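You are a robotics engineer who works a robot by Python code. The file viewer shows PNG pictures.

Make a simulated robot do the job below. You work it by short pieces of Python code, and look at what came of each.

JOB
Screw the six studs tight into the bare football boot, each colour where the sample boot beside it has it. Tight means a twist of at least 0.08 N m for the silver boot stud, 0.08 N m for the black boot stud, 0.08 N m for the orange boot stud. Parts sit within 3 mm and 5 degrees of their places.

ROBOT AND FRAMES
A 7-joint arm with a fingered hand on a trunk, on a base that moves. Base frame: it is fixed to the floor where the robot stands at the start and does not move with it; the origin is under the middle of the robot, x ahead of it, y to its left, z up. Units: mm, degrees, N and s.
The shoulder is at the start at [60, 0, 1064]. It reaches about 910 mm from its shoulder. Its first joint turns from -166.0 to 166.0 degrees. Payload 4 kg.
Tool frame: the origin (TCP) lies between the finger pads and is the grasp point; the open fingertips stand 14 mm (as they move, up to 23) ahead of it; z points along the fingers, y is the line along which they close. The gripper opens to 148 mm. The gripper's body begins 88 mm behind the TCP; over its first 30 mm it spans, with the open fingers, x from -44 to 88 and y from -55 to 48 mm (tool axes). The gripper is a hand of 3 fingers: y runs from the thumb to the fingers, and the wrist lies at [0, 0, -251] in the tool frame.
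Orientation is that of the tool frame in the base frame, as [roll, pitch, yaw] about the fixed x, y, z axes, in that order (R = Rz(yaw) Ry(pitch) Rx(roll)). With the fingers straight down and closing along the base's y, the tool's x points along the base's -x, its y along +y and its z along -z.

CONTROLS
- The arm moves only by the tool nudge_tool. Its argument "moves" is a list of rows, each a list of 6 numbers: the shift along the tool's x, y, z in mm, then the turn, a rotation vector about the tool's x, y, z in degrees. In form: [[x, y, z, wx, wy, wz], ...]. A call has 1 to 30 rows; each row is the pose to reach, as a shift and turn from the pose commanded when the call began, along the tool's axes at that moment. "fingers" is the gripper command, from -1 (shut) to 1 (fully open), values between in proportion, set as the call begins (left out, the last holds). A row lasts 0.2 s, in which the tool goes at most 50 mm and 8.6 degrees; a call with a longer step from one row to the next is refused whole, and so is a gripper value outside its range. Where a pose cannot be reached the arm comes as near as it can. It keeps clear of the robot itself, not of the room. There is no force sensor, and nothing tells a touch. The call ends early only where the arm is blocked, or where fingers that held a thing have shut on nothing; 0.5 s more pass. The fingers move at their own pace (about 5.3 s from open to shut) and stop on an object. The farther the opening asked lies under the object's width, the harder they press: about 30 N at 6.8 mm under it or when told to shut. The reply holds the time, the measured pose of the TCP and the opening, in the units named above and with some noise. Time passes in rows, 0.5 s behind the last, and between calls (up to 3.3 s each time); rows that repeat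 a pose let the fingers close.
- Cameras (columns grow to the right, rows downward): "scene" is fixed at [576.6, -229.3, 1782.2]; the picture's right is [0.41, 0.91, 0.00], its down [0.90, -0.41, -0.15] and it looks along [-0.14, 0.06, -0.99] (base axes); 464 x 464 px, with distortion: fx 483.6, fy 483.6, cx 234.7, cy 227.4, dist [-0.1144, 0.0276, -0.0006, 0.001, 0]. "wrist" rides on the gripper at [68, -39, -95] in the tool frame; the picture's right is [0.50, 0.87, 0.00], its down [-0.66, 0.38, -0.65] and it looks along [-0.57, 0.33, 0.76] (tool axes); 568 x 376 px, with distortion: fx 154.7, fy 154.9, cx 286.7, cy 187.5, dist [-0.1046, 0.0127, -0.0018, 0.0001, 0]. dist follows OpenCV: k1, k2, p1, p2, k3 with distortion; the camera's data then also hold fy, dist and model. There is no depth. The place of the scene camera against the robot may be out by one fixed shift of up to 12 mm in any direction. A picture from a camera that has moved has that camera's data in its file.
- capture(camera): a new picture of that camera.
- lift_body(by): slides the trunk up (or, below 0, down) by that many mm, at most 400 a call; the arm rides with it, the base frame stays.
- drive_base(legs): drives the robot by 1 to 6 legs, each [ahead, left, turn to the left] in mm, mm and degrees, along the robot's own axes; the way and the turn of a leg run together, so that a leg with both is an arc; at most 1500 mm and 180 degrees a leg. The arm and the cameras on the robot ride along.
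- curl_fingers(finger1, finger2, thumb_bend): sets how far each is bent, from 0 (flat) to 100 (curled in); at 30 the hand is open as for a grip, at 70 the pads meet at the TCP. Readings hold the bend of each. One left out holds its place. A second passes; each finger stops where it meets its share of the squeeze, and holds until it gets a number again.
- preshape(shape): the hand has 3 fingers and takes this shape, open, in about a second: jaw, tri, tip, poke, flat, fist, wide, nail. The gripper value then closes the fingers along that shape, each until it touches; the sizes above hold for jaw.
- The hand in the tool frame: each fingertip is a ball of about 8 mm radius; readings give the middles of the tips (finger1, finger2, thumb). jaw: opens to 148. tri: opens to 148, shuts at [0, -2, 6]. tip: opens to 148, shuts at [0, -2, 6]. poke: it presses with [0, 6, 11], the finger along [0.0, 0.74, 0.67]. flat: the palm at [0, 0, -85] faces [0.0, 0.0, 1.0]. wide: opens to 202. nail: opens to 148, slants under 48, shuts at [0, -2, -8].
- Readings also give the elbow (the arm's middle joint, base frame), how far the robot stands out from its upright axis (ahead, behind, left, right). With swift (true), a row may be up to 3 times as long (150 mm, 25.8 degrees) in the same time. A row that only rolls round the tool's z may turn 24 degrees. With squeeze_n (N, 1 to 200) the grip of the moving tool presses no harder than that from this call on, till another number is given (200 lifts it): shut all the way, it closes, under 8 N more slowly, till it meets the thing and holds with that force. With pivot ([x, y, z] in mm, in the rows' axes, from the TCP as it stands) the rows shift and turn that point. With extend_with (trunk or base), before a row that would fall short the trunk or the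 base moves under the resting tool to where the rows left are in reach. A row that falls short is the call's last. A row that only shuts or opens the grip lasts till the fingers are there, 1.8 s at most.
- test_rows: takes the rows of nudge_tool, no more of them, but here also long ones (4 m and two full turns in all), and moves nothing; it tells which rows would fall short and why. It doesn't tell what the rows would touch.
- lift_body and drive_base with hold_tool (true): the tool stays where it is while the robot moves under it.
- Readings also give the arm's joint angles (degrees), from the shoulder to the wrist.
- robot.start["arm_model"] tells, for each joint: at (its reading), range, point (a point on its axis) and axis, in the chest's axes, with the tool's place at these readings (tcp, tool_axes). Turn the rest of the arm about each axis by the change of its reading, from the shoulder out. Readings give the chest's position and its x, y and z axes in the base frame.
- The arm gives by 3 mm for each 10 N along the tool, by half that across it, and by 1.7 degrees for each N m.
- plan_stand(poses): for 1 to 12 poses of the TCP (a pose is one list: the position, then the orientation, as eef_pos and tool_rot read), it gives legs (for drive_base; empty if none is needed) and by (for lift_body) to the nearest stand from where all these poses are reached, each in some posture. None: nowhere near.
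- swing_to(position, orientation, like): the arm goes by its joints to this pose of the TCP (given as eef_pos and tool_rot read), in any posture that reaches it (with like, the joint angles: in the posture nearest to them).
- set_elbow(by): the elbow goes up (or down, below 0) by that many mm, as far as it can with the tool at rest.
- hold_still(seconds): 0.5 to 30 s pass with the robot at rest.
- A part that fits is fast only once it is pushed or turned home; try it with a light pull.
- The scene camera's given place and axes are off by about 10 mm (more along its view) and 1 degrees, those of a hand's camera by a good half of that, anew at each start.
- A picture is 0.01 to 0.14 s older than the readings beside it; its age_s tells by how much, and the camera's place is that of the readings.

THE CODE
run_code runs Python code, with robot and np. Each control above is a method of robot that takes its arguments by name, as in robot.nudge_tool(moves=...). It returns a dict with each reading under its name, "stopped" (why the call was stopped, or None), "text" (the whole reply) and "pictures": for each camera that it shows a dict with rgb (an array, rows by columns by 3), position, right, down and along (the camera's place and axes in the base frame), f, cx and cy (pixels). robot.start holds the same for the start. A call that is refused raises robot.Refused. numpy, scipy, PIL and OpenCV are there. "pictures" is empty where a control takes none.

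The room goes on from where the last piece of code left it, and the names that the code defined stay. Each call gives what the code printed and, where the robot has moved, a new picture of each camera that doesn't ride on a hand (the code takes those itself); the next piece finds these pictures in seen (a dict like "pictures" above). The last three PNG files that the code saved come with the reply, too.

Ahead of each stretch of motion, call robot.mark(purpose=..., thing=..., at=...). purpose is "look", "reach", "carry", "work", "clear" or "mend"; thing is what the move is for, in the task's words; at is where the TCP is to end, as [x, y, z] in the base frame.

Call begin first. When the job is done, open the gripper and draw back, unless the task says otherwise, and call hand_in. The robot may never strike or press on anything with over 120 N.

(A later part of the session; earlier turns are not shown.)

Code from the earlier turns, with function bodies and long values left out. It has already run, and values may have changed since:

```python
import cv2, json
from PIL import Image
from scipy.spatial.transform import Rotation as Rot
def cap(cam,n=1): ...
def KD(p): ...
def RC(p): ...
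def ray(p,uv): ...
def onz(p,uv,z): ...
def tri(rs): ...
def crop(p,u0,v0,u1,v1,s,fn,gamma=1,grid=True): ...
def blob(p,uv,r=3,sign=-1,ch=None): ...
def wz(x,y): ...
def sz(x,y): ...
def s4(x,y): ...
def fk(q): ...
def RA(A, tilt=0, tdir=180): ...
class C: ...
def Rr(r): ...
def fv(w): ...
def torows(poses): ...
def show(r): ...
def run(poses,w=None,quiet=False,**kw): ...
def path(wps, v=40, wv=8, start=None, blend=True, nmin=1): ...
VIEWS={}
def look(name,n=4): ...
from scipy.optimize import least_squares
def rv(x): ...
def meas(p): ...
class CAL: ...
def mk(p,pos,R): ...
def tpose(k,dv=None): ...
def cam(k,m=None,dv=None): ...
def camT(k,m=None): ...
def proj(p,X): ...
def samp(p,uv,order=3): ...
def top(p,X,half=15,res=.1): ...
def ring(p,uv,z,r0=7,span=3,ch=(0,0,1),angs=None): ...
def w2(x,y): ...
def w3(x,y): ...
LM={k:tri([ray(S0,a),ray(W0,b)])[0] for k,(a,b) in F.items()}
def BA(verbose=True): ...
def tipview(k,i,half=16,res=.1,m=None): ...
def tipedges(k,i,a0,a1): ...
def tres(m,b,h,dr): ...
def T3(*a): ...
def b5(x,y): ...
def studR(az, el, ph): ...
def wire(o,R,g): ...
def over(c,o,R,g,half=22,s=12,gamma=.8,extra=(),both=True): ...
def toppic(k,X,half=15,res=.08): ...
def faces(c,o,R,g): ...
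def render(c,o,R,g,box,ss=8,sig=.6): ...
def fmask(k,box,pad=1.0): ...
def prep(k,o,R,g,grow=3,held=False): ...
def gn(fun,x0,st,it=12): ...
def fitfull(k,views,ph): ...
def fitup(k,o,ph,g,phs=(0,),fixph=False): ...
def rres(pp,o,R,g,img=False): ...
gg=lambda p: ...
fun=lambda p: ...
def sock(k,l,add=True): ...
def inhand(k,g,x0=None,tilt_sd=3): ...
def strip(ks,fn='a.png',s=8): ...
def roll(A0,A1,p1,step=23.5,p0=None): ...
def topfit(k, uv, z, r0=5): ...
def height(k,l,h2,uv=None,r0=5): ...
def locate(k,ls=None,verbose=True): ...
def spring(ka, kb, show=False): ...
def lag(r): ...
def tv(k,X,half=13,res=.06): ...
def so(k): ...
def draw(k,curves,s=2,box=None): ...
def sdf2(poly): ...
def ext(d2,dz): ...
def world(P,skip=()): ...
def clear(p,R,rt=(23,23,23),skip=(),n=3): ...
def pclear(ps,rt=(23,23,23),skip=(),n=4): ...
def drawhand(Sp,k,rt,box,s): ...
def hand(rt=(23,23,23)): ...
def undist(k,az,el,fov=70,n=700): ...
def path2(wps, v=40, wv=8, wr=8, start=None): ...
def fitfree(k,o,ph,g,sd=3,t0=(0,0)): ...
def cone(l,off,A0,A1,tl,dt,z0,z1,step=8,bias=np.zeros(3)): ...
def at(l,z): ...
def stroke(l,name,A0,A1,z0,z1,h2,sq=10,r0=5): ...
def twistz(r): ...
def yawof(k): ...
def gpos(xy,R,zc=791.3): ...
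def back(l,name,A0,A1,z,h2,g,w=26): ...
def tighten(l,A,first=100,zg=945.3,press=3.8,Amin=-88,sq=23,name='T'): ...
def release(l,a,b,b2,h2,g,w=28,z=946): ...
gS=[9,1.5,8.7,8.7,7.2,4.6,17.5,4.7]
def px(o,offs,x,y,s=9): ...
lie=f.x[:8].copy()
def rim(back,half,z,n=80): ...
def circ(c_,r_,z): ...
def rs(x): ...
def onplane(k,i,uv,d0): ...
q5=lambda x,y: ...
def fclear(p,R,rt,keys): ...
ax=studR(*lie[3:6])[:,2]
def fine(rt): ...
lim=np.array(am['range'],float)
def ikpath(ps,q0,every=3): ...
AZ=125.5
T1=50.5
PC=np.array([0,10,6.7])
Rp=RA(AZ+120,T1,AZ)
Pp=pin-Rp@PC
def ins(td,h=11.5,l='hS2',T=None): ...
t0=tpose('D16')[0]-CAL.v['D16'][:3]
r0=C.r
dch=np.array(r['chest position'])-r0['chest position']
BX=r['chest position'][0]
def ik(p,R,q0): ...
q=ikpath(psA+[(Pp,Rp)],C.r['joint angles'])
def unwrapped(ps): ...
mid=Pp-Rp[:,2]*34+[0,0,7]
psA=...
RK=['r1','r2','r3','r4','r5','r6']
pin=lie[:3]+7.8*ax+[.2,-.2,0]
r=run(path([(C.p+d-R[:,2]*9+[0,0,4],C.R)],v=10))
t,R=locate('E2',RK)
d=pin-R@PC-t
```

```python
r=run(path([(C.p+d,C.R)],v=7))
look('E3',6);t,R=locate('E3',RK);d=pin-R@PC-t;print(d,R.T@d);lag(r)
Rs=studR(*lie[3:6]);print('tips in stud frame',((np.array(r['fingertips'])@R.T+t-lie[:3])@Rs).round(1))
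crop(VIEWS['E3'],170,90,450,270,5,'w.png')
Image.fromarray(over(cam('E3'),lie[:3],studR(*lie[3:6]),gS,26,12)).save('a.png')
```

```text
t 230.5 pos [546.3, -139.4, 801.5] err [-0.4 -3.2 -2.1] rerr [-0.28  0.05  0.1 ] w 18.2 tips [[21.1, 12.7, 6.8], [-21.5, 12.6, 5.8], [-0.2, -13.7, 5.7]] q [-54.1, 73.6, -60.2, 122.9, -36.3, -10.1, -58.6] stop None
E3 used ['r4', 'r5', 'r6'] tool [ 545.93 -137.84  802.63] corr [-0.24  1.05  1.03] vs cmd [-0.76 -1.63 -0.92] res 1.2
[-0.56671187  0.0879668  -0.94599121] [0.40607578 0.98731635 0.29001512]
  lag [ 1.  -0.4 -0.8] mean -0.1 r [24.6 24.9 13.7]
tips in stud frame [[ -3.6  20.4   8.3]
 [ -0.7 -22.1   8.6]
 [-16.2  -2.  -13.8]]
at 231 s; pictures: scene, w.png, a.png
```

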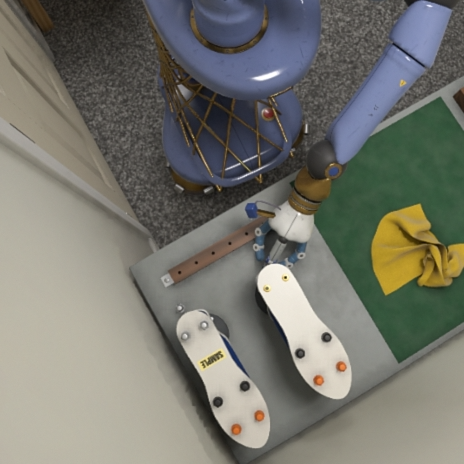

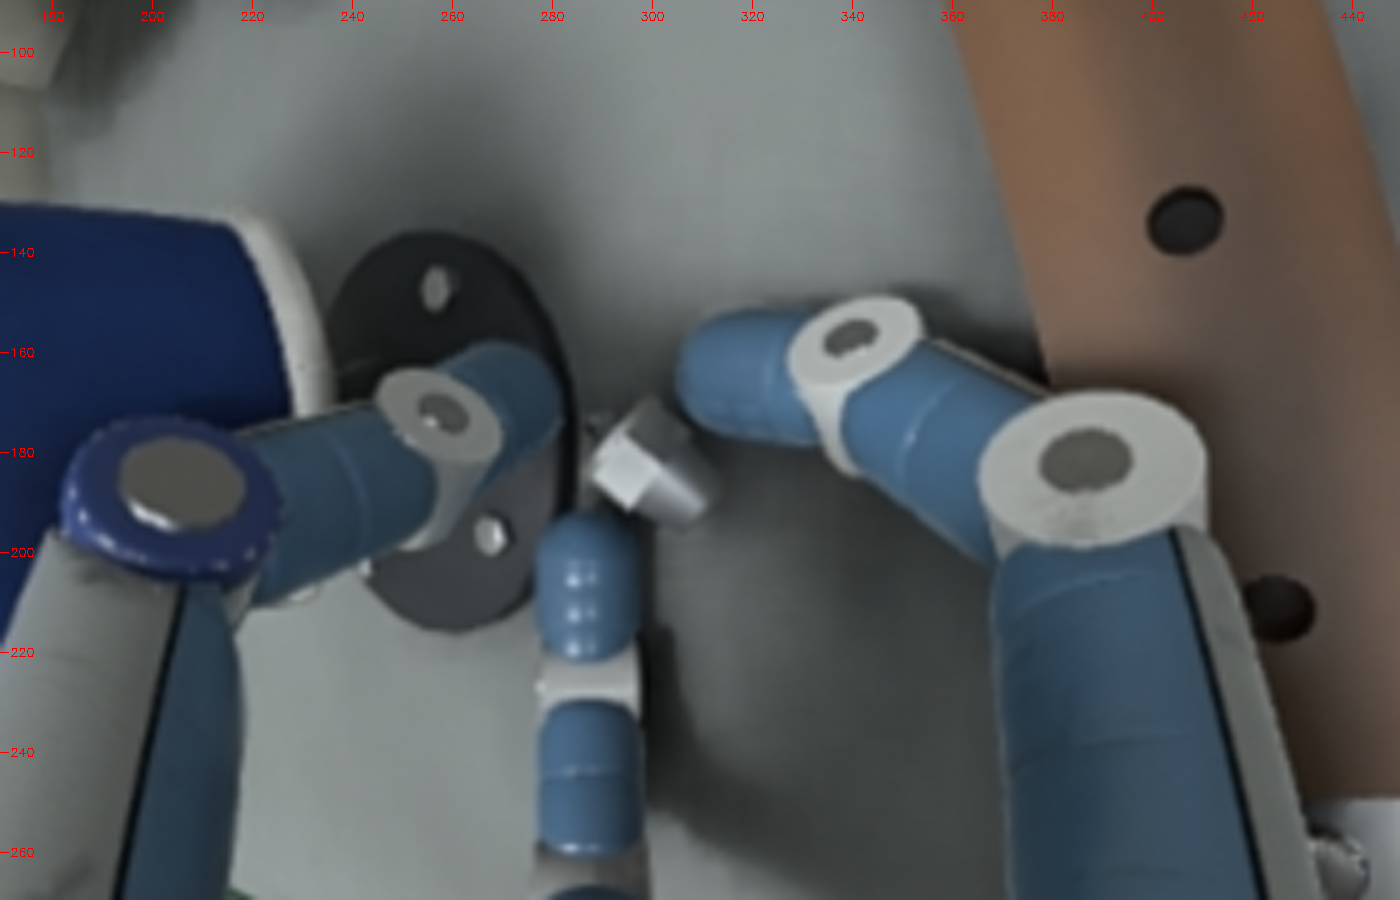

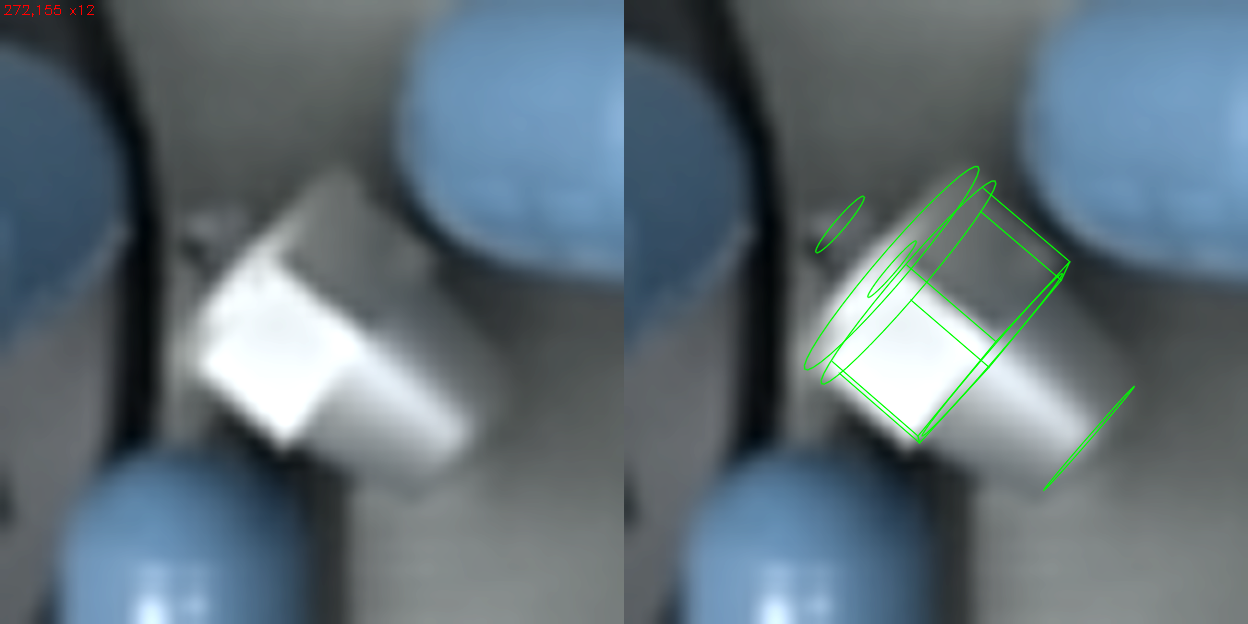

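```python
hb=np.array([np.cos(np.radians(AZ)),np.sin(np.radians(AZ)),0])
r=run([(C.p+hb*1.8+[0,0,-1.8]+C.R[:,0]*.5,C.R)],squeeze_n=7)
look('E4',6);t,R=locate('E4',RK);print('tips in stud frame',((np.array(r['fingertips'])@R.T+t-lie[:3])@Rs).round(1))
r=robot.curl_fingers(finger1=66.5,finger2=66.5);C.r=r;show(r);print(r['bend'])
look('E5',6);t,R=locate('E5',RK);print('tips in stud frame',((np.array(r['fingertips'])@R.T+t-lie[:3])@Rs).round(1))
Image.fromarray(np.vstack([over(cam(k),lie[:3],studR(*lie[3:6]),gS,26,12) for k in('E4','E5')])).save('a.png')
```

```text
t 231.2 pos [544.7, -137.0, 801.7] err [-0.5 -2.  -0.1] rerr [-0.28  0.05  0.1 ] w 17.7 tips [[20.0, 11.3, 4.3], [-21.5, 12.6, 5.8], [-0.2, -13.7, 5.7]] q [-54.5, 73.8, -60.1, 123.1, -36.1, -10.0, -58.5] stop None
E4 used ['r4', 'r5', 'r6'] tool [ 544.58 -135.82  801.82] corr [-0.4   1.19  0.06] vs cmd [-0.66 -0.79  0.07] res 1.9
tips in stud frame [[ -6.4  19.   10.9]
 [ -0.7 -22.2  11.1]
 [-16.3  -2.1 -11.3]]
t 232.5 pos [544.8, -137.2, 801.5] err [-0.4 -2.2 -0.3] rerr [-0.28  0.05  0.1 ] w 11.6 tips [[14.9, 8.5, 6.1], [-17.4, 11.4, 6.1], [-0.2, -13.7, 5.7]] q [-54.5, 73.8, -60.1, 123.1, -36.1, -10.0, -58.5] stop None
[65.0, 63.0, 67.0]
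E5 used ['r4', 'r5', 'r6'] tool [ 544.51 -135.99  801.58] corr [-0.56  1.23 -0.01] vs cmd [-0.73 -0.96 -0.17] res 1.0
tips in stud frame [[ -5.6  14.1   7.6]
 [ -1.2 -18.    9.9]
 [-16.   -1.9 -11.3]]
at 232 s; pictures: scene, a.png
```

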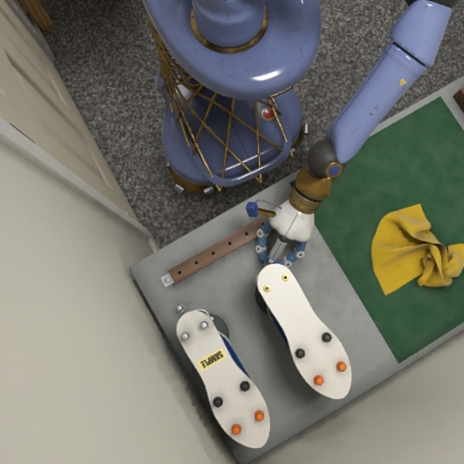

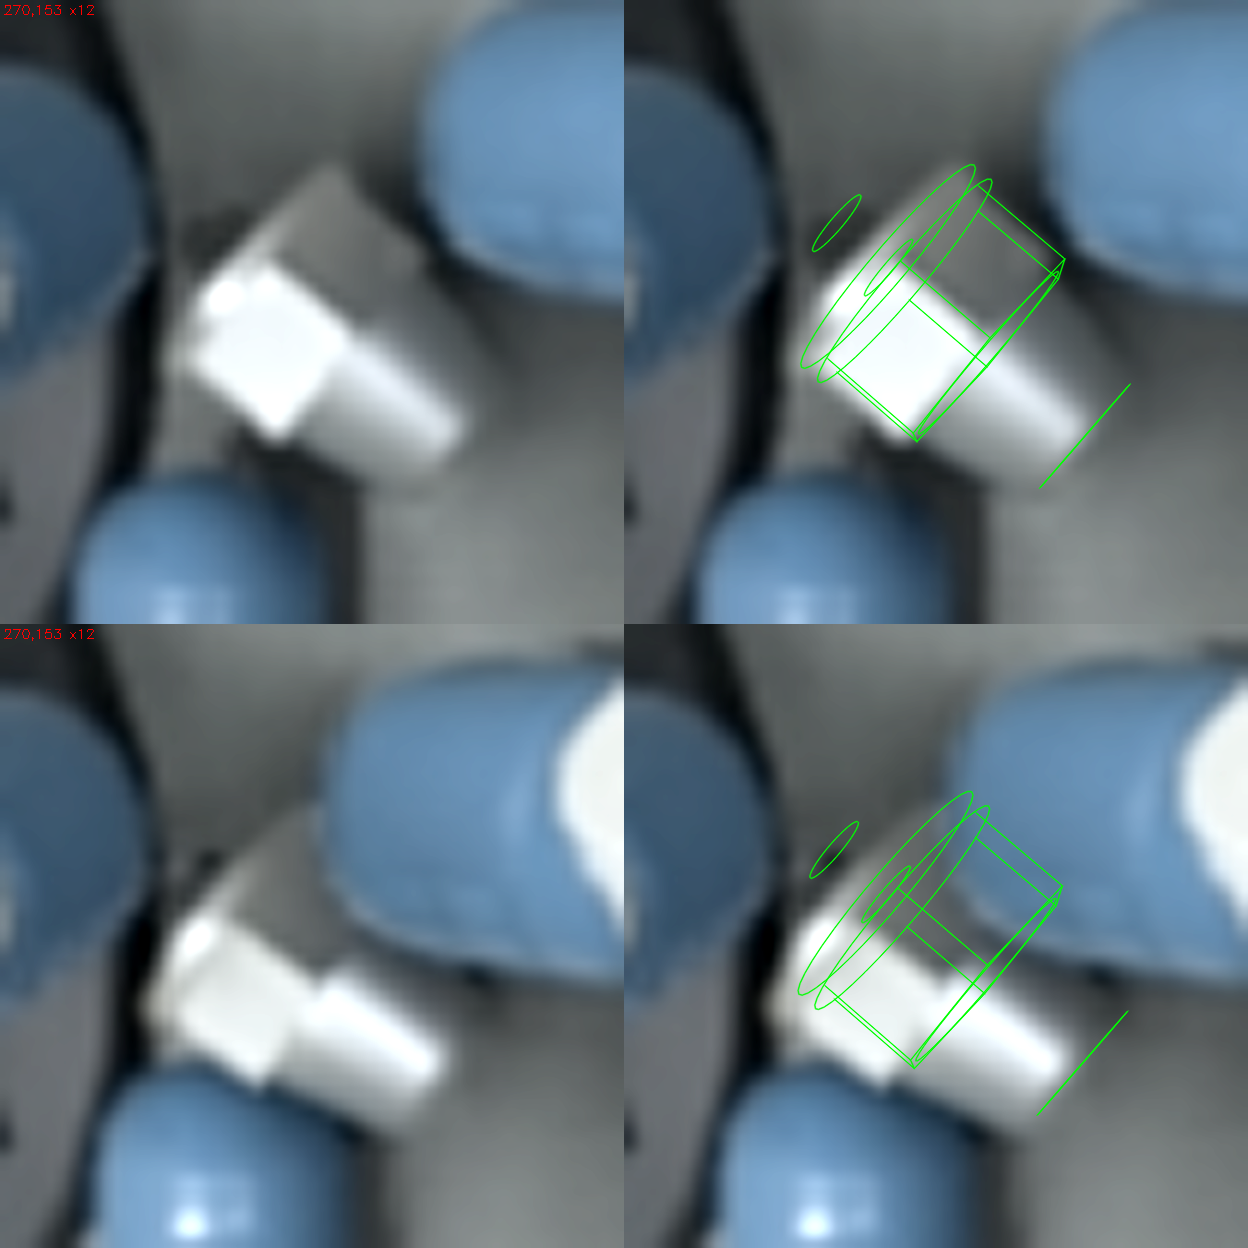

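```python
robot.mark(purpose='carry',thing='silver boot stud',at=[578,-130,937])
r=run(path([(C.p+[0,0,4]+hb*1.5,C.R),(C.p+[0,0,16]+hb*12,C.R)],v=7));print(r['bend'])
look('E6',6);t,R=locate('E6',RK)
Image.fromarray(np.hstack([crop(VIEWS[k],268,150,324,206,12,None,gamma=.7) for k in('E5','E6')])).save('a.png')
```

```text
t 233.8 pos [537.5, -127.7, 816.1] err [-0.8 -2.4 -1.7] rerr [-0.28  0.05  0.1 ] w 12.0 tips [[13.8, 9.5, 5.5], [-17.4, 11.4, 6.1], [-0.2, -13.7, 5.7]] q [-56.7, 70.5, -60.8, 125.3, -37.1, -8.5, -58.9] stop None
[65.0, 63.0, 67.0]
E6 used ['r3', 'r4', 'r5', 'r6'] tool [ 536.63 -126.21  816.76] corr [-0.98  1.42 -0.04] vs cmd [-1.64 -0.95 -1.  ] res 1.2
at 234 s; pictures: scene, a.png
```

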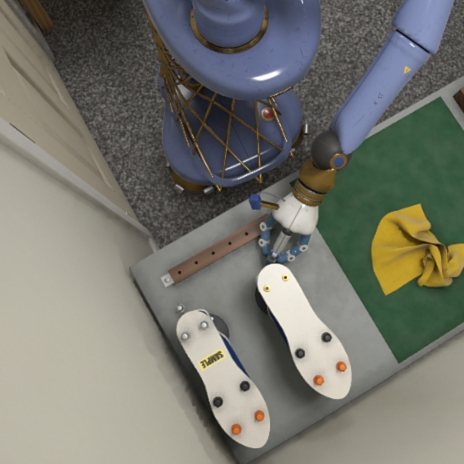

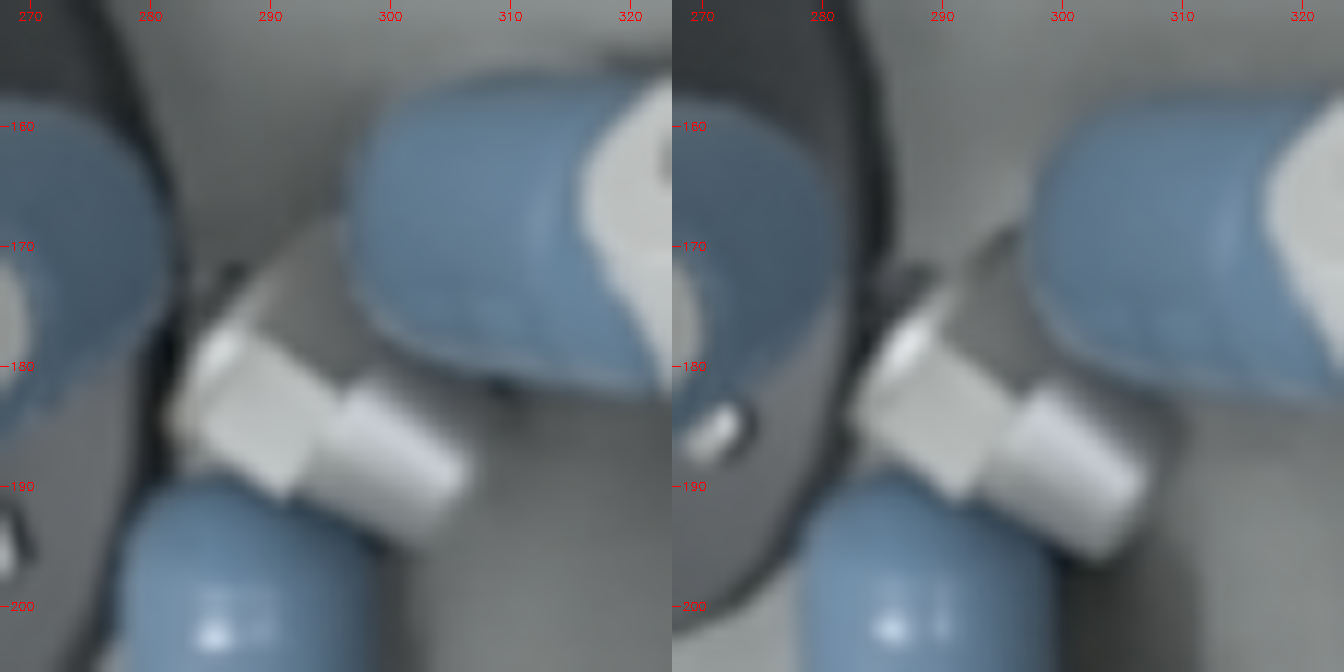

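```python
def spt(a,k):
    c_,s_=np.cos(np.radians(a)),np.sin(np.radians(a))
    return np.array({'t':[8.66*c_,8.66*s_,8.9],'f':[8.66*c_,8.66*s_,1.5],'c':[0,0,0],'e':[0,0,-4.7],'p':[0,0,17.3]}[k])
gS=[9,1.5,8.66,8.9,7.2,4.6,17.3,4.7]
def fithand(k,pts,o0,R0,rs_=12):
    c=camT(k);T=np.array(VIEWS[k]['r']['fingertips']);mid=(T[0]+T[1])/2;u=(T[0]-T[1])/np.linalg.norm(T[0]-T[1])
    def rs(x):
        o=o0+x[:3];R=rv(x[3:])@R0;s_=(mid-o)@R[:,2]
        return np.r_[np.concatenate([(proj(c,o+R@spt(*a))[0]-uv)/sd for a,uv,sd in pts]),(o+R[:,2]*s_-mid)@u/.5,x[3:]/rs_]
    f=least_squares(rs,np.zeros(6));o=o0+f.x[:3];R=rv(f.x[3:])@R0
    print('o',o.round(1),'axis',R[:,2].round(3),'change',f.x.round(1),'sd',np.sqrt(np.diag(np.linalg.inv(f.jac.T@f.jac))).round(1),'res',np.abs(f.fun).max().round(1),'tips',((T-o)@R).round(1).tolist());return o,R
t,R=tpose('E4');o0,R0=R.T@(lie[:3]-t),R.T@Rs
e6=lambda x,y:px((268,150),(672,0),x,y,12)
oh,Rh_=fithand('E6',[((150,'f'),e6(932,335),.5),((150,'t'),e6(1022,402),.3),((210,'t'),e6(958,502),.3),((210,'f'),e6(868,440),.6),((0,'p'),e6(1140,503),.7)],o0,R0)
Image.fromarray(over(camT('E6'),oh,Rh_,gS,22,16)).save('a.png')
```

```text
o [-2.7  4.2 12.6] axis [ 0.115  0.811 -0.574] change [-3.2 -0.2 -1.3 -4.1 -2.8 -5.8] sd [0.6 0.8 0.8 3.5 3.  2. ] res 0.6 tips [[-3.9, 15.2, 10.2], [-0.0, -15.7, 7.9], [-16.3, 2.5, -10.3]]
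at 234 s; pictures: a.png
```

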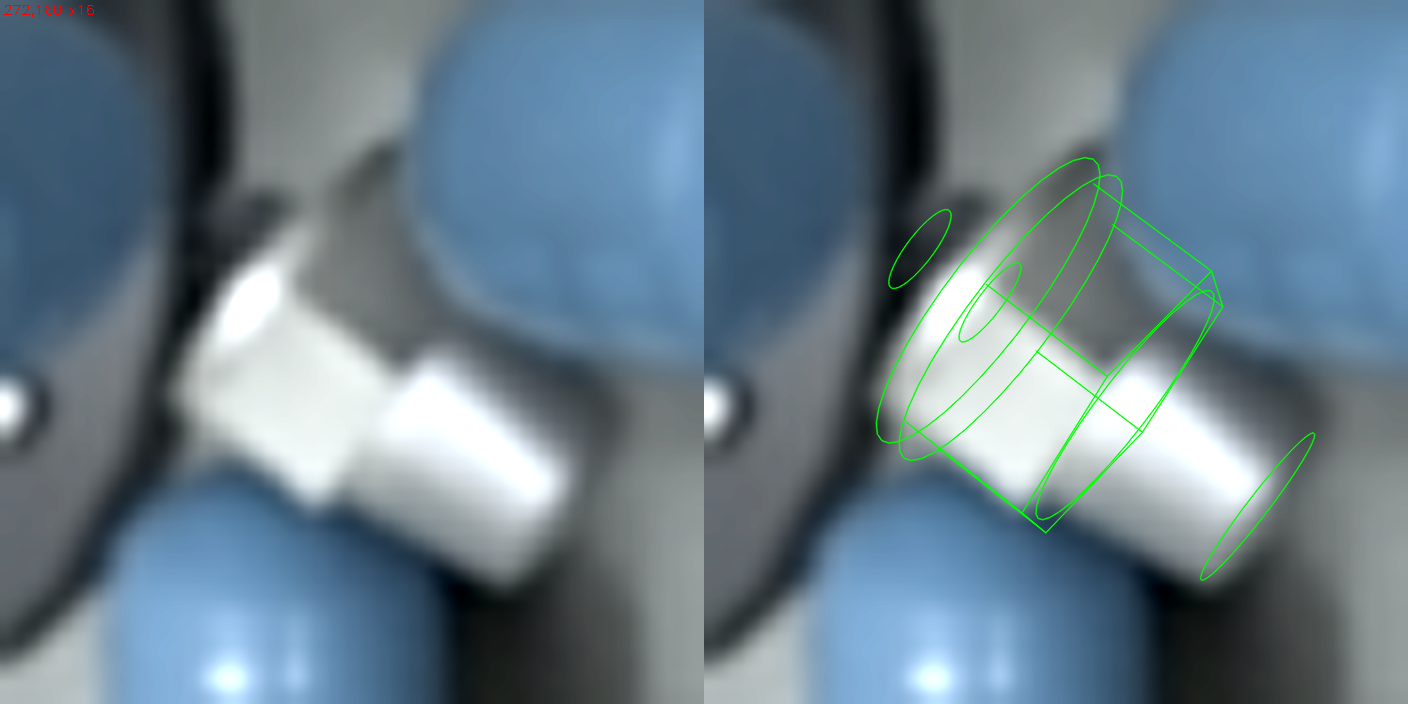

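```python
def Rins(td,a):
    a=a/np.linalg.norm(a);T=np.degrees(np.arccos(-a[2]));phi=np.degrees(np.arctan2(-a[1],-a[0]))
    A=td+phi+30;R=RA(A,T,td);assert (R@a)[2]>.9999;return R,A,T
off=oh-Rh_[:,2]*4.7;print(off)
for td in(195,185,170,150,130,110,95):
    R,A,T=Rins(td,Rh_[:,2]);P=LM['hS2']+[0,0,-1.5]-R@off
    print(td,round(A),round(T),P.round(),fclear(P,R,(17,21,82),['boot','hB2','carriage']),[(world(np.array([P+R@[0,-rr,6.7]]))['boot']-9).round(1) for rr in(82,95)])
Ri,Ai,Ti=Rins(180,Rh_[:,2]);Pi=LM['hS2']-Ri@off;Pw=Pi+[-42,2,12]
ps=path2([([512,-95,865],AZ+120,T1,AZ),([515,-110,925],190,52,150),(Pw,Ai,Ti,180)],v=22,wv=7.5,wr=8,start=(C.p,AZ+120,T1,AZ))
st=[Rot.from_matrix(a[1].T@b[1]).magnitude()*57.3 for a,b in zip([(C.p,C.R)]+ps,ps)]
print(len(ps),max(st),pclear(ps,(17,21,14),skip=('lie',)),[clear(Pw,Ri,(17,21,x),n=1) for x in(14,30,50,82)])
cn=[(LM['hS2']-Rins(td,Rh_[:,2])[0]@off,Rins(td,Rh_[:,2])[0]) for td in(180,165,150,135,120,105,90)]
print(robot.test_rows(moves=unwrapped(ps[::2]+[ps[-1]]+cn))['text'])
q=ikpath(ps+cn,C.r['joint angles'])
```

```text
[-3.27631222  0.43436912 15.32130866]
195 127 55 [ 573. -135.  937.] {'boot': (0.6, 'f1l0'), 'hB2': (109.5, 'f1l0'), 'carriage': (204.7, 'body')} [array([18.8]), array([25.9])]
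185 117 55 [ 574. -133.  937.] {'boot': (0.6, 'f1l0'), 'hB2': (109.0, 'f0l0'), 'carriage': (191.1, 'body')} [array([21.7]), array([28.9])]
170 102 55 [ 575. -129.  937.] {'boot': (0.6, 'f1l0'), 'hB2': (104.6, 'f0l0'), 'carriage': (177.5, 'body')} [array([25.9]), array([33.2])]
150 82 55 [ 577. -126.  937.] {'boot': (0.6, 'f1l0'), 'hB2': (99.0, 'f0l0'), 'carriage': (184.7, 'body')} [array([30.4]), array([37.9])]
130 62 55 [ 581. -123.  937.] {'boot': (0.6, 'f1l0'), 'hB2': (90.9, 'f0l0'), 'carriage': (219.9, 'body')} [array([32.9]), array([40.5])]
110 42 55 [ 585. -122.  937.] {'boot': (0.6, 'f1l0'), 'hB2': (82.8, 'f0l0'), 'carriage': (272.8, 'body')} [array([34.2]), array([41.8])]
95 27 55 [ 588. -122.  937.] {'boot': (0.6, 'f1l0'), 'hB2': (75.3, 'f0k'), 'carriage': (294.5, 'f1k')} [array([32.1]), array([39.4])]
22 8.839886261317298 [(7.3, 'boot', 0), (17.3, 'rack', 0), (20.8, 'table', 0), (28.1, 'bootdisc', 0)] [[(16.9, 'boot')], [(16.9, 'boot')], [(16.9, 'boot')], [(16.9, 'boot')]]
every row is in reach
fingertips at the last pose, as now bent (base frame): [[601.0, -135.0, 943.0], [570.0, -133.0, 941.0], [590.0, -120.0, 922.0]]
0 [-58.  68. -61. 126. -38.  -7. -59.] 0.0 elbow [ 365.  253. 1173.]
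3 [-65.  59. -65. 132. -37.  -4. -59.] 0.0 elbow [ 324.  254. 1225.]
6 [-65.  55. -70. 138. -27. -15. -50.] 0.0 elbow [ 319.  241. 1247.]
9 [-61.  46. -71. 142. -19. -25. -42.] 0.0 elbow [ 318.  204. 1289.]
12 [-52.  34. -66. 144. -18. -30. -31.] 0.0 elbow [ 318.  137. 1335.]
15 [-36.  24. -55. 144. -24. -34. -12.] 0.0 elbow [ 313.   70. 1362.]
18 [-21.  21. -45. 142. -36. -38.  15.] 0.0 elbow [ 310.   25. 1370.]
21 [-10.  20. -40. 141. -47. -44.  40.] 0.0 elbow [3.13e+02 1.00e+00 1.37e+03]
24 [-44.  35. -55. 132.   4. -23.  41.] 0.0 elbow [ 342.  125. 1326.]
27 [-57.  71. -77. 102.  22.  36.  76.] 0.0 elbow [ 372.  252. 1163.]
28 [-51.  77. -78.  87.  21.  56.  87.] 0.0 elbow [ 405.  232. 1133.]
at 234 s; pictures: scene
```

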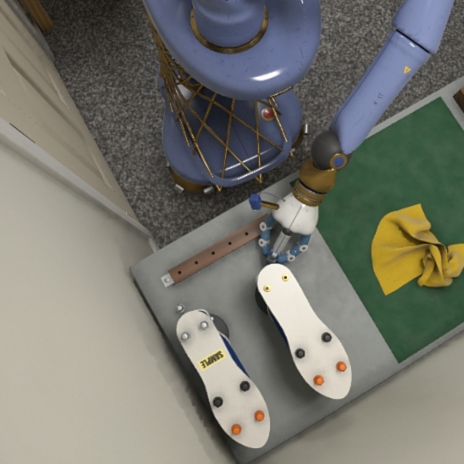

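```python
TD=172;Ri,Ai,Ti=Rins(TD,Rh_[:,2]);Pi=LM['hS2']-Ri@off;Pw=Pi+[-24,8,16]
ps=path2([([516,-98,862],AZ+120,T1,AZ),([528,-100,925],190,52,146),(Pw,Ai,Ti,TD)],v=22,wv=7.2,wr=7.6,start=(C.p,AZ+120,T1,AZ))
st=[Rot.from_matrix(a[1].T@b[1]).magnitude()*57.3 for a,b in zip([(C.p,C.R)]+ps,ps)]
cl=pclear(ps,(17,21,14),skip=('lie',));c2=[clear(Pw,Ri,(17,21,x),n=1)[0][0] for x in(14,22,30,40,50,82)]
print(len(ps),max(st),cl,c2);assert cl[0][0]>5 and min(c2)>4
r=run(ps)
r=robot.curl_fingers(thumb_bend=32);C.r=r;show(r);print(r['bend'])
FREE=['hS1','hS2'];look('E7',6);locate('E7');S3=cap('scene',6)
crop(VIEWS['E7'],0,0,568,376,2,'w.png')
t,R=tpose('E7');cS=mk(S3,cam('S')['position'],RC(cam('S')))
Image.fromarray(np.vstack([over(camT('E7'),oh,Rh_,gS,22,15),over(cS,t+R@oh,R@Rh_,gS,22,15)])).save('a.png')
```

```text
24 8.08801897498883 [(7.1, 'boot', 0), (17.4, 'rack', 0), (20.8, 'table', 0), (27.9, 'bootdisc', 0)] [11.5, 13.7, 18.0, 18.1, 18.1, 18.1]
t 239.0 pos [548.8, -123.5, 951.8] err [-1.5 -1.7 -2.7] rerr [-0.21 -0.05  0.34] w 11.9 tips [[13.8, 9.5, 5.5], [-17.4, 11.4, 6.1], [-0.2, -13.7, 5.7]] q [-11.1, 18.6, -32.6, 139.8, -28.1, -35.2, 32.6] stop None
t 240.2 pos [548.5, -123.3, 951.7] err [-1.8 -1.5 -2.8] rerr [-0.24 -0.15  0.33] w 31.9 tips [[13.6, 10.0, 6.4], [-15.7, 12.2, 7.3], [-0.4, -33.6, 9.8]] q [-11.1, 18.6, -32.6, 139.9, -28.1, -35.3, 32.4] stop None
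[65.0, 63.0, 60.0]
E7 used [] tool [ 549.22 -123.61  952.94] corr [0. 0. 0.] vs cmd [-1.11 -1.79 -1.55] res 0
at 240 s; pictures: scene, w.png, a.png
```

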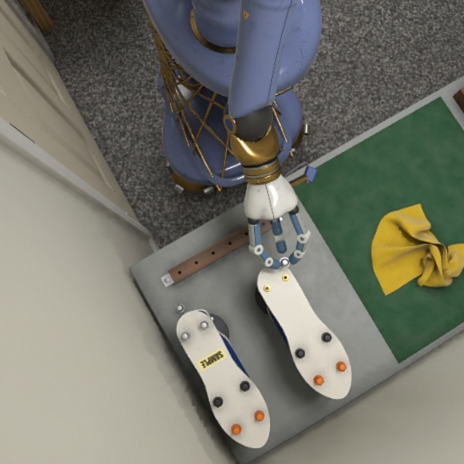

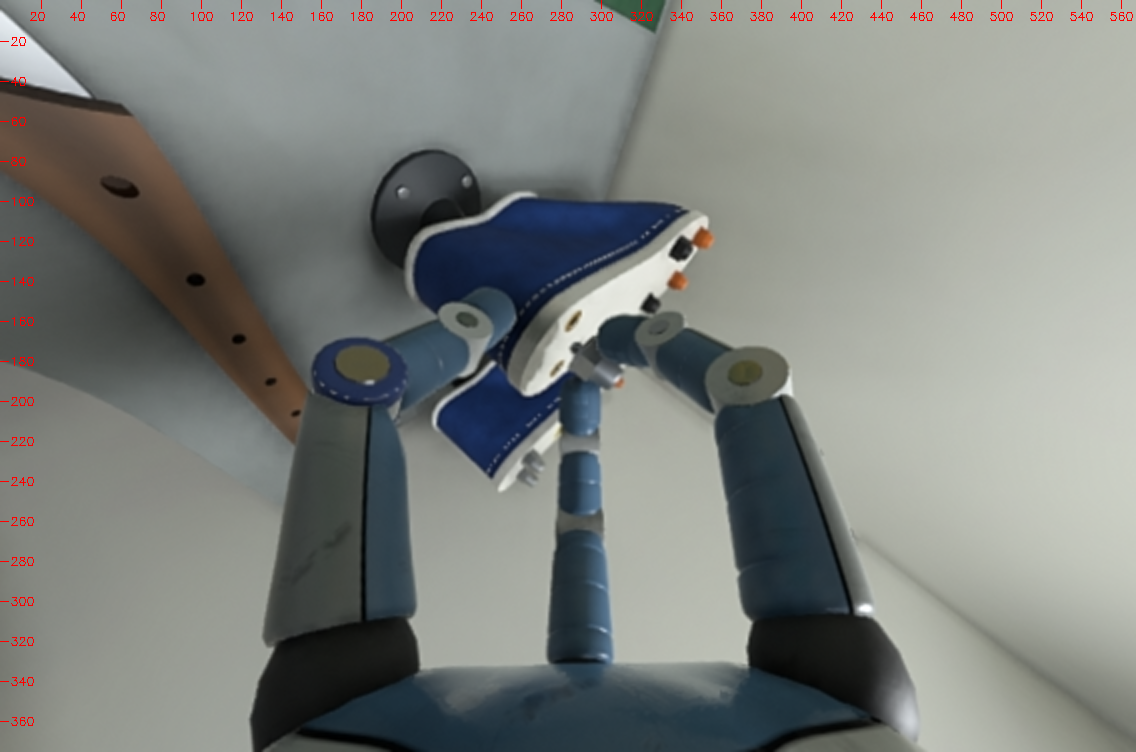

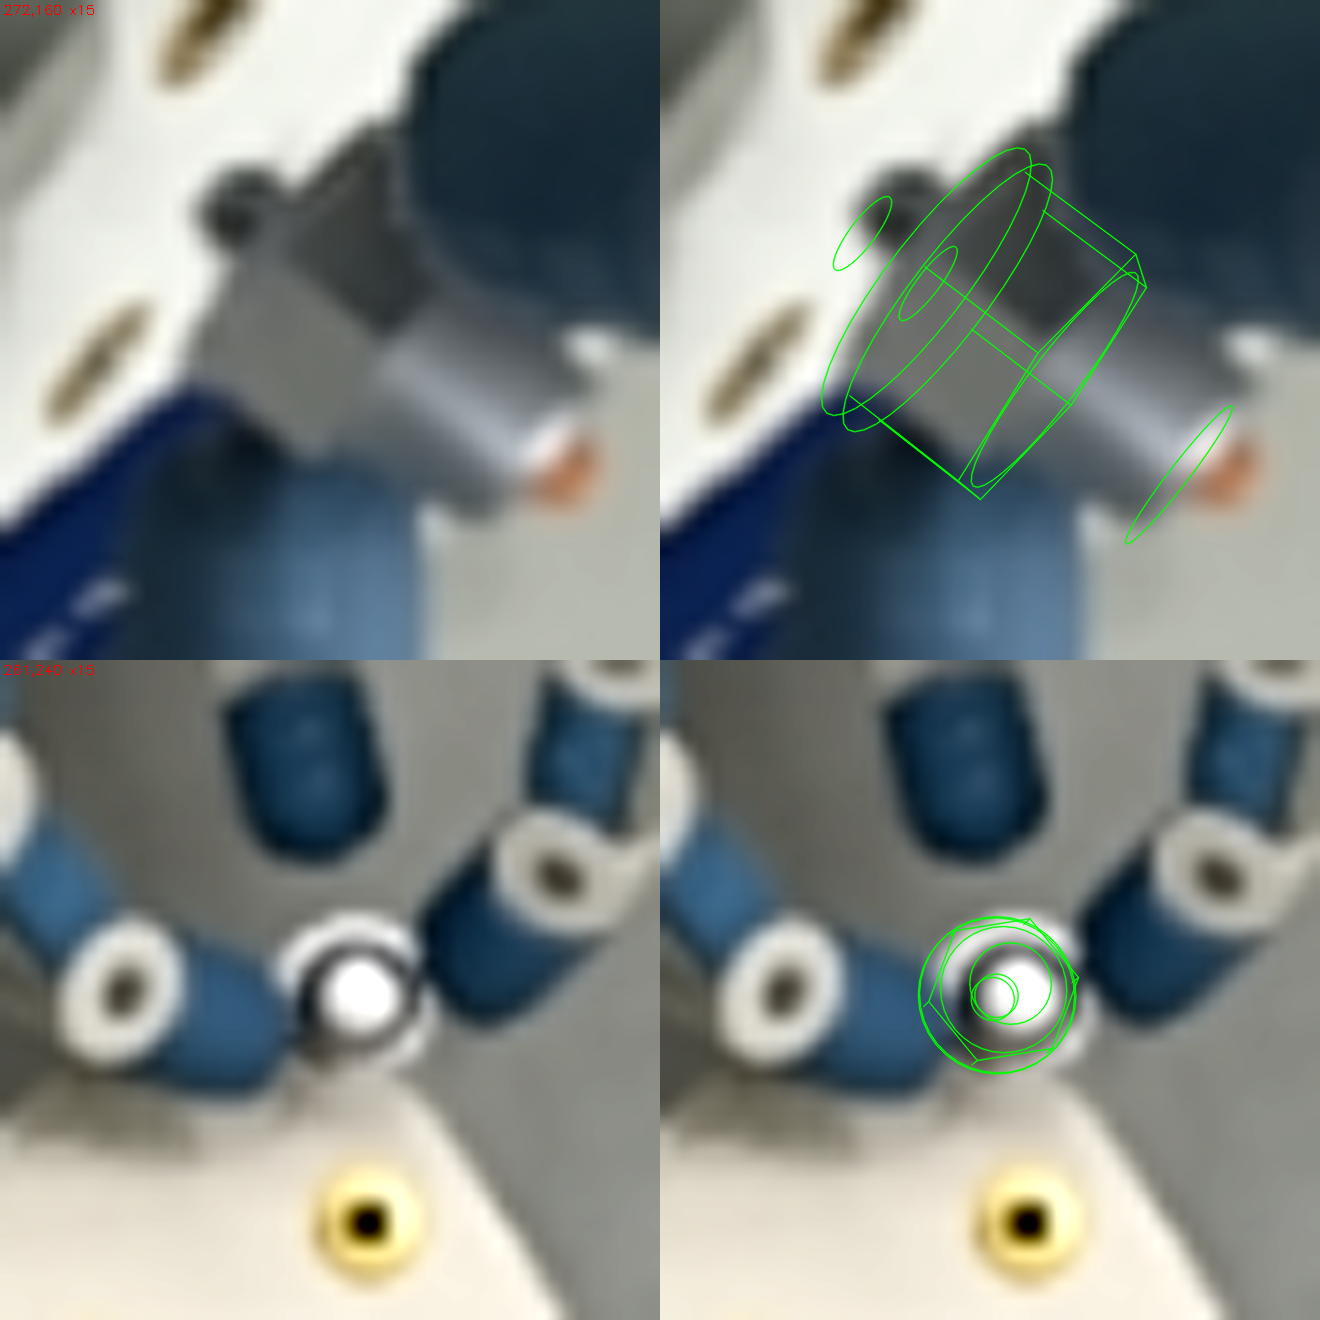

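```python
look('E8',8);S3=cap('scene',10)
print(VIEWS['E8']['position'],VIEWS['E7']['position'])
crop(VIEWS['E8'],150,90,400,250,5,'w.png')
t,R=tpose('E8');cS=mk(S3,cam('S')['position'],RC(cam('S')))
Image.fromarray(np.hstack([crop(VIEWS['E8'],274,160,316,202,17,None,gamma=.7),crop(S3,274,251,297,274,31,None,gamma=.8)[:713].repeat(1,0) if False else cv2.resize(crop(S3,274,251,297,274,31,None,gamma=.8),(714,714))])).save('a.png')
```

```text
[465.5 -39.5 984.2] [465.5 -39.5 984.2]
at 240 s; pictures: w.png, a.png
```

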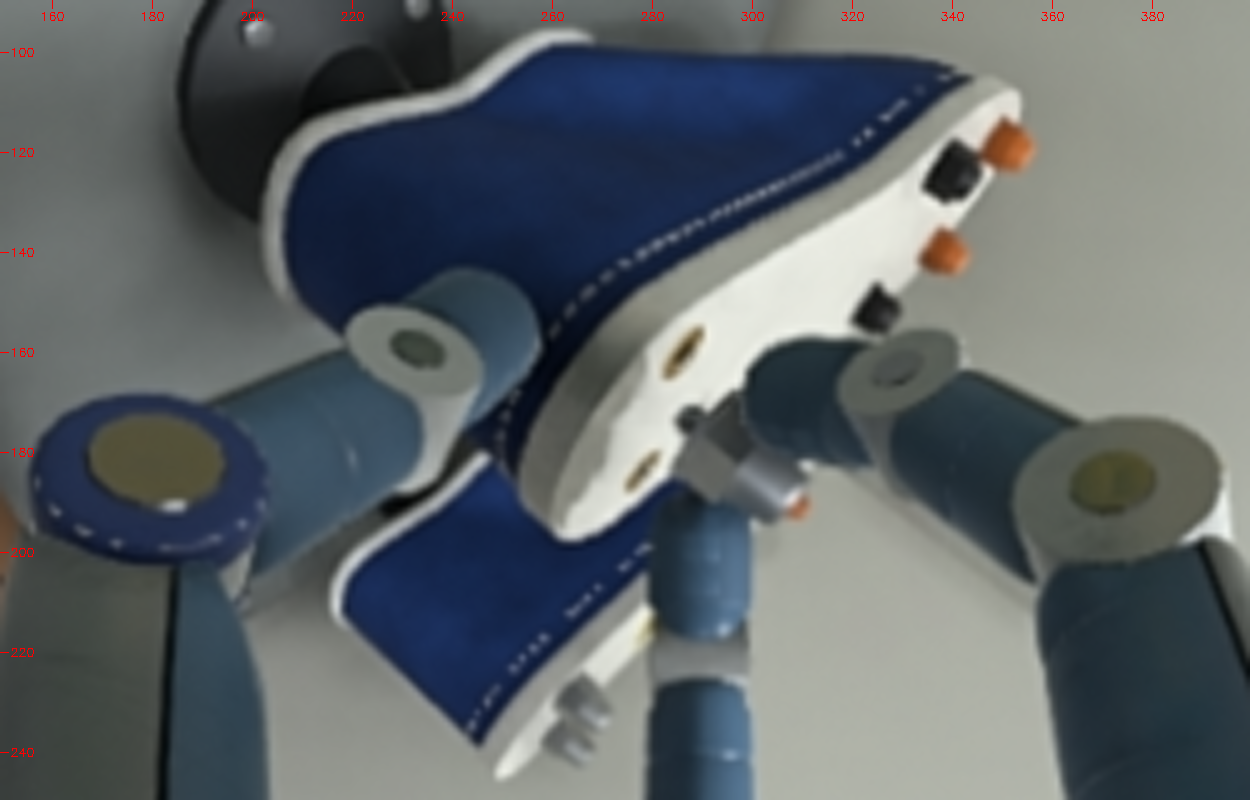

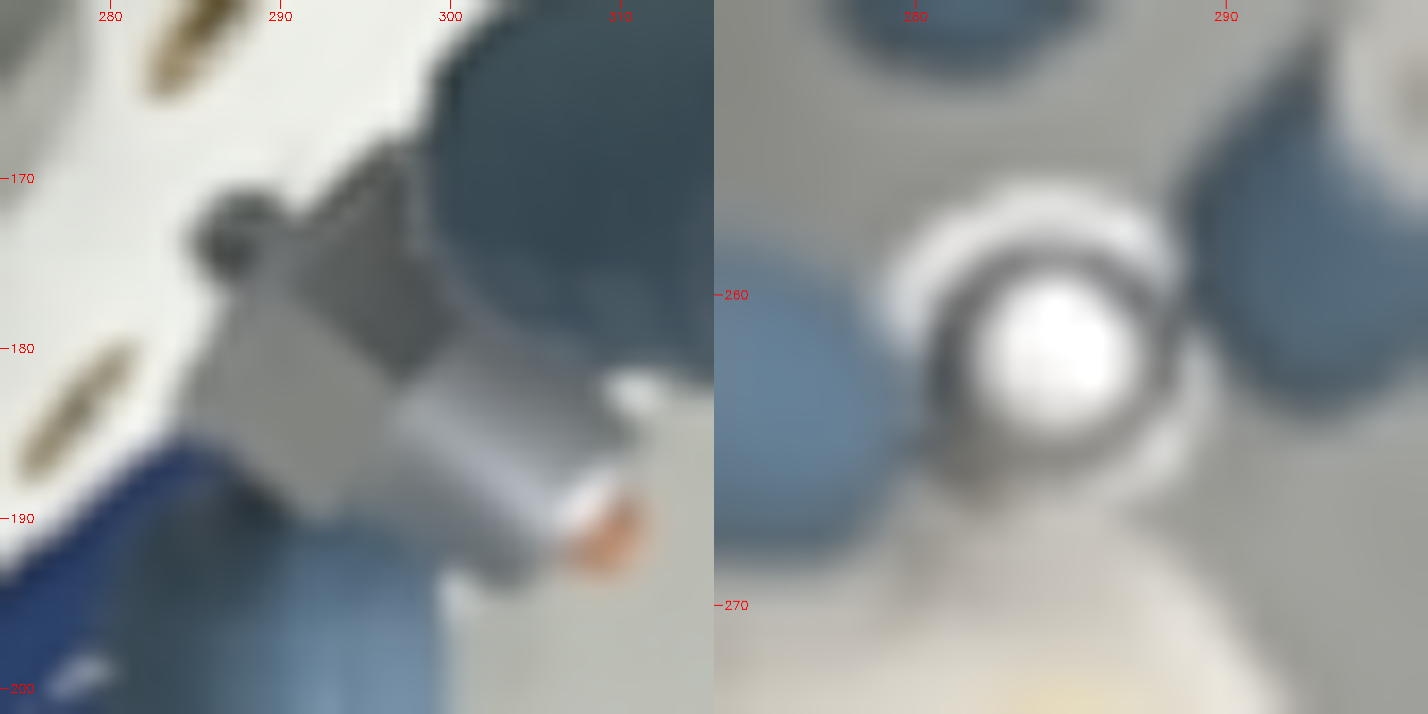

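```python
r=robot.curl_fingers(thumb_bend=32);C.r=r;show(r);print(r['text'])
look('E9',6)
Image.fromarray(np.hstack([crop(VIEWS[k],274,160,316,202,17,None,gamma=.7) for k in('E8','E9')])).save('a.png')
```

```text
t 241.3 pos [548.5, -123.3, 951.8] err [-1.8 -1.5 -2.7] rerr [-0.24 -0.15  0.33] w 49.1 tips [[15.0, 7.9, 6.1], [-15.7, 12.2, 7.3], [0.4, -54.3, 9.9]] q [-11.1, 18.6, -32.6, 139.9, -28.1, -35.3, 32.4] stop None
time_s: 241.3
eef_pos: [548.5, -123.3, 951.8]
tool_rot: [125.1, -6.4, 77.7]
grip_width: 49.1
shape: fingers
bend: [65.0, 63.0, 52.0]
fingertips: [[15.0, 7.9, 6.1], [-15.7, 12.2, 7.3], [0.4, -54.3, 9.9]]
joint angles: [-11.1, 18.6, -32.6, 139.9, -28.1, -35.3, 32.4]
elbow: [206.2, 6.1, 1373.5]
trunk travel left (down, up): [-499.0, 91.0]
robot x, y, heading: [9.9, 1.7, -0.1]
stands out: [565.0, 293.0, 312.0, 263.0]
chest position: [8.1, -0.3, 1063.4]
chest axes: [[1.0, -0.0009, -0.0001], [0.0009, 1.0, 0.0], [0.0001, 0.0, 1.0]]
at 241 s; pictures: scene, a.png
```

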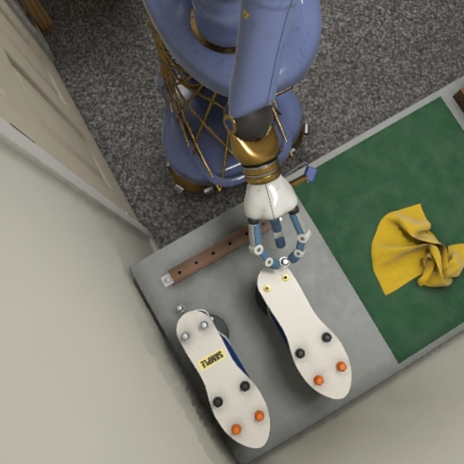

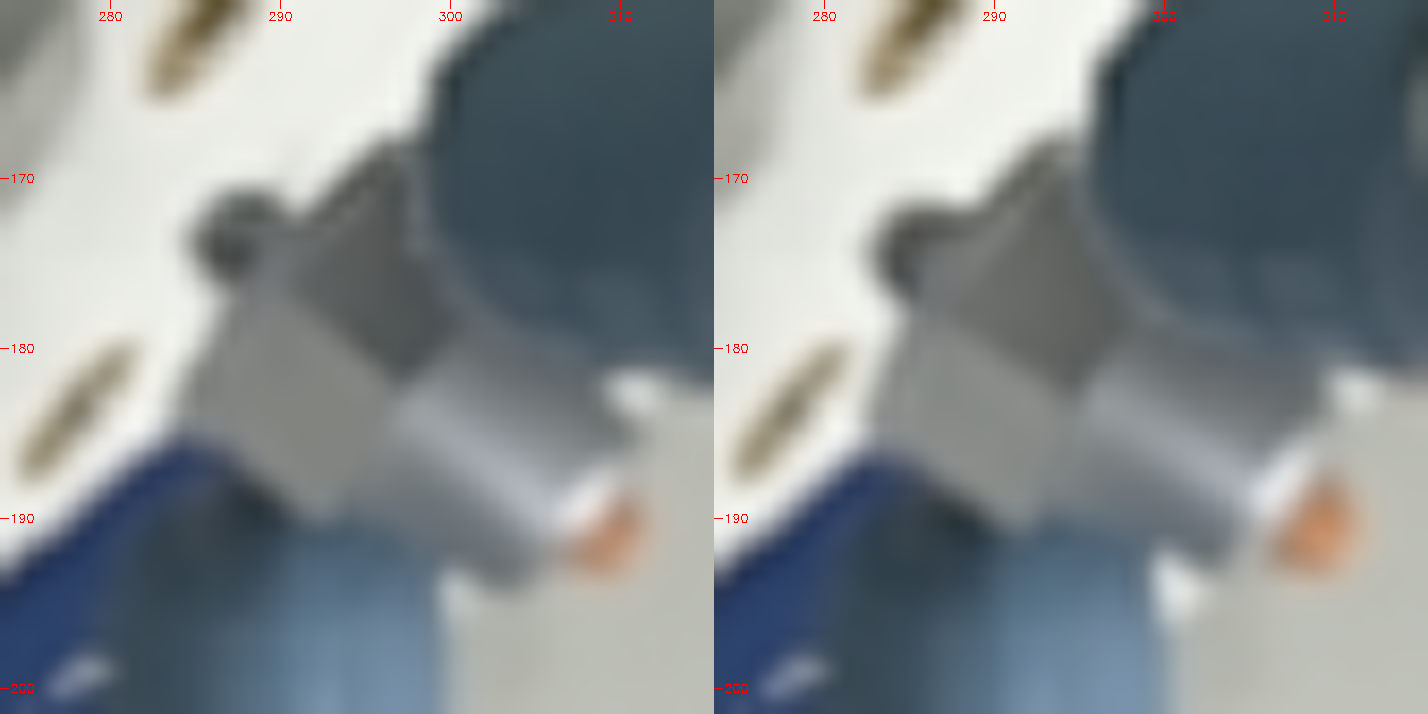

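```python
def scene(n=10):
    S_=cap('scene',n);c=mk(S_,cam('S')['position'],RC(cam('S')));return c
cS=scene()
for l in('hS1','hS2'): u0=proj(cS,LM[l])[0];print(l,u0,blob(cS,u0,2))
c=cam('E9')
for l in('hS1','hS2','r2','r3','r4','r5'): u0=proj(c,LM[l])[0];print(l,u0,blob(c,u0,6 if l[0]=='h' else 7,ch=[0,0,1] if l[0]=='h' else [1,0,0]))
print('top',blob(cS,(284.4,261.5),3,sign=1))
e9=lambda x,y:px((274,160),(714,0),x,y,17)
oh,Rh_=fithand('E9',[((150,'f'),e9(935,310),.6),((150,'t'),e9(1070,398),.4),((210,'t'),e9(1022,532),.4),((210,'f'),e9(885,450),.6),((0,'p'),e9(1280,490),.4),((0,'e'),e9(872,222),.5)],oh,Rh_)
t,R=tpose('E9');print('axis in base',R@Rh_[:,2])
Image.fromarray(np.vstack([over(camT('E9'),oh,Rh_,gS,22,15),over(cS,t+R@oh,R@Rh_,gS,11,30)])).save('a.png')
```

```text
hS1 [266.52320526 287.99465441] [266.51826195 288.00013111]
hS2 [285.01073738 277.04145177] [285.01343564 277.07230367]
hS1 [278.34667509 184.196174  ] [285.09861159 192.46442472]
hS2 [286.37632182 160.33483706] [286.13912224 160.07111364]
r2 [146.45023902 206.23567202] [150.22290459 198.77798953]
r3 [133.66530285 190.45631436] [145.91265232 197.5508253 ]
r4 [117.17490247 169.28347593] [118.80189633 169.10970126]
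r5 [ 94.64701302 138.89188444] [ 97.28345003 139.56016235]
top [285.21370256 261.13903993]
o [-1.4  2.4 12.5] axis [ 0.163  0.845 -0.509] change [  1.3  -1.9  -0.1   6.3  10.9 -10.4] sd [0.5 0.4 0.7 1.8 2.1 1.8] res 1.7 tips [[0.1, 15.1, 10.6], [-2.4, -15.8, 8.6], [-29.2, 15.1, -46.3]]
axis in base [0.0802516  0.03688499 0.99609195]
at 241 s; pictures: a.png
```

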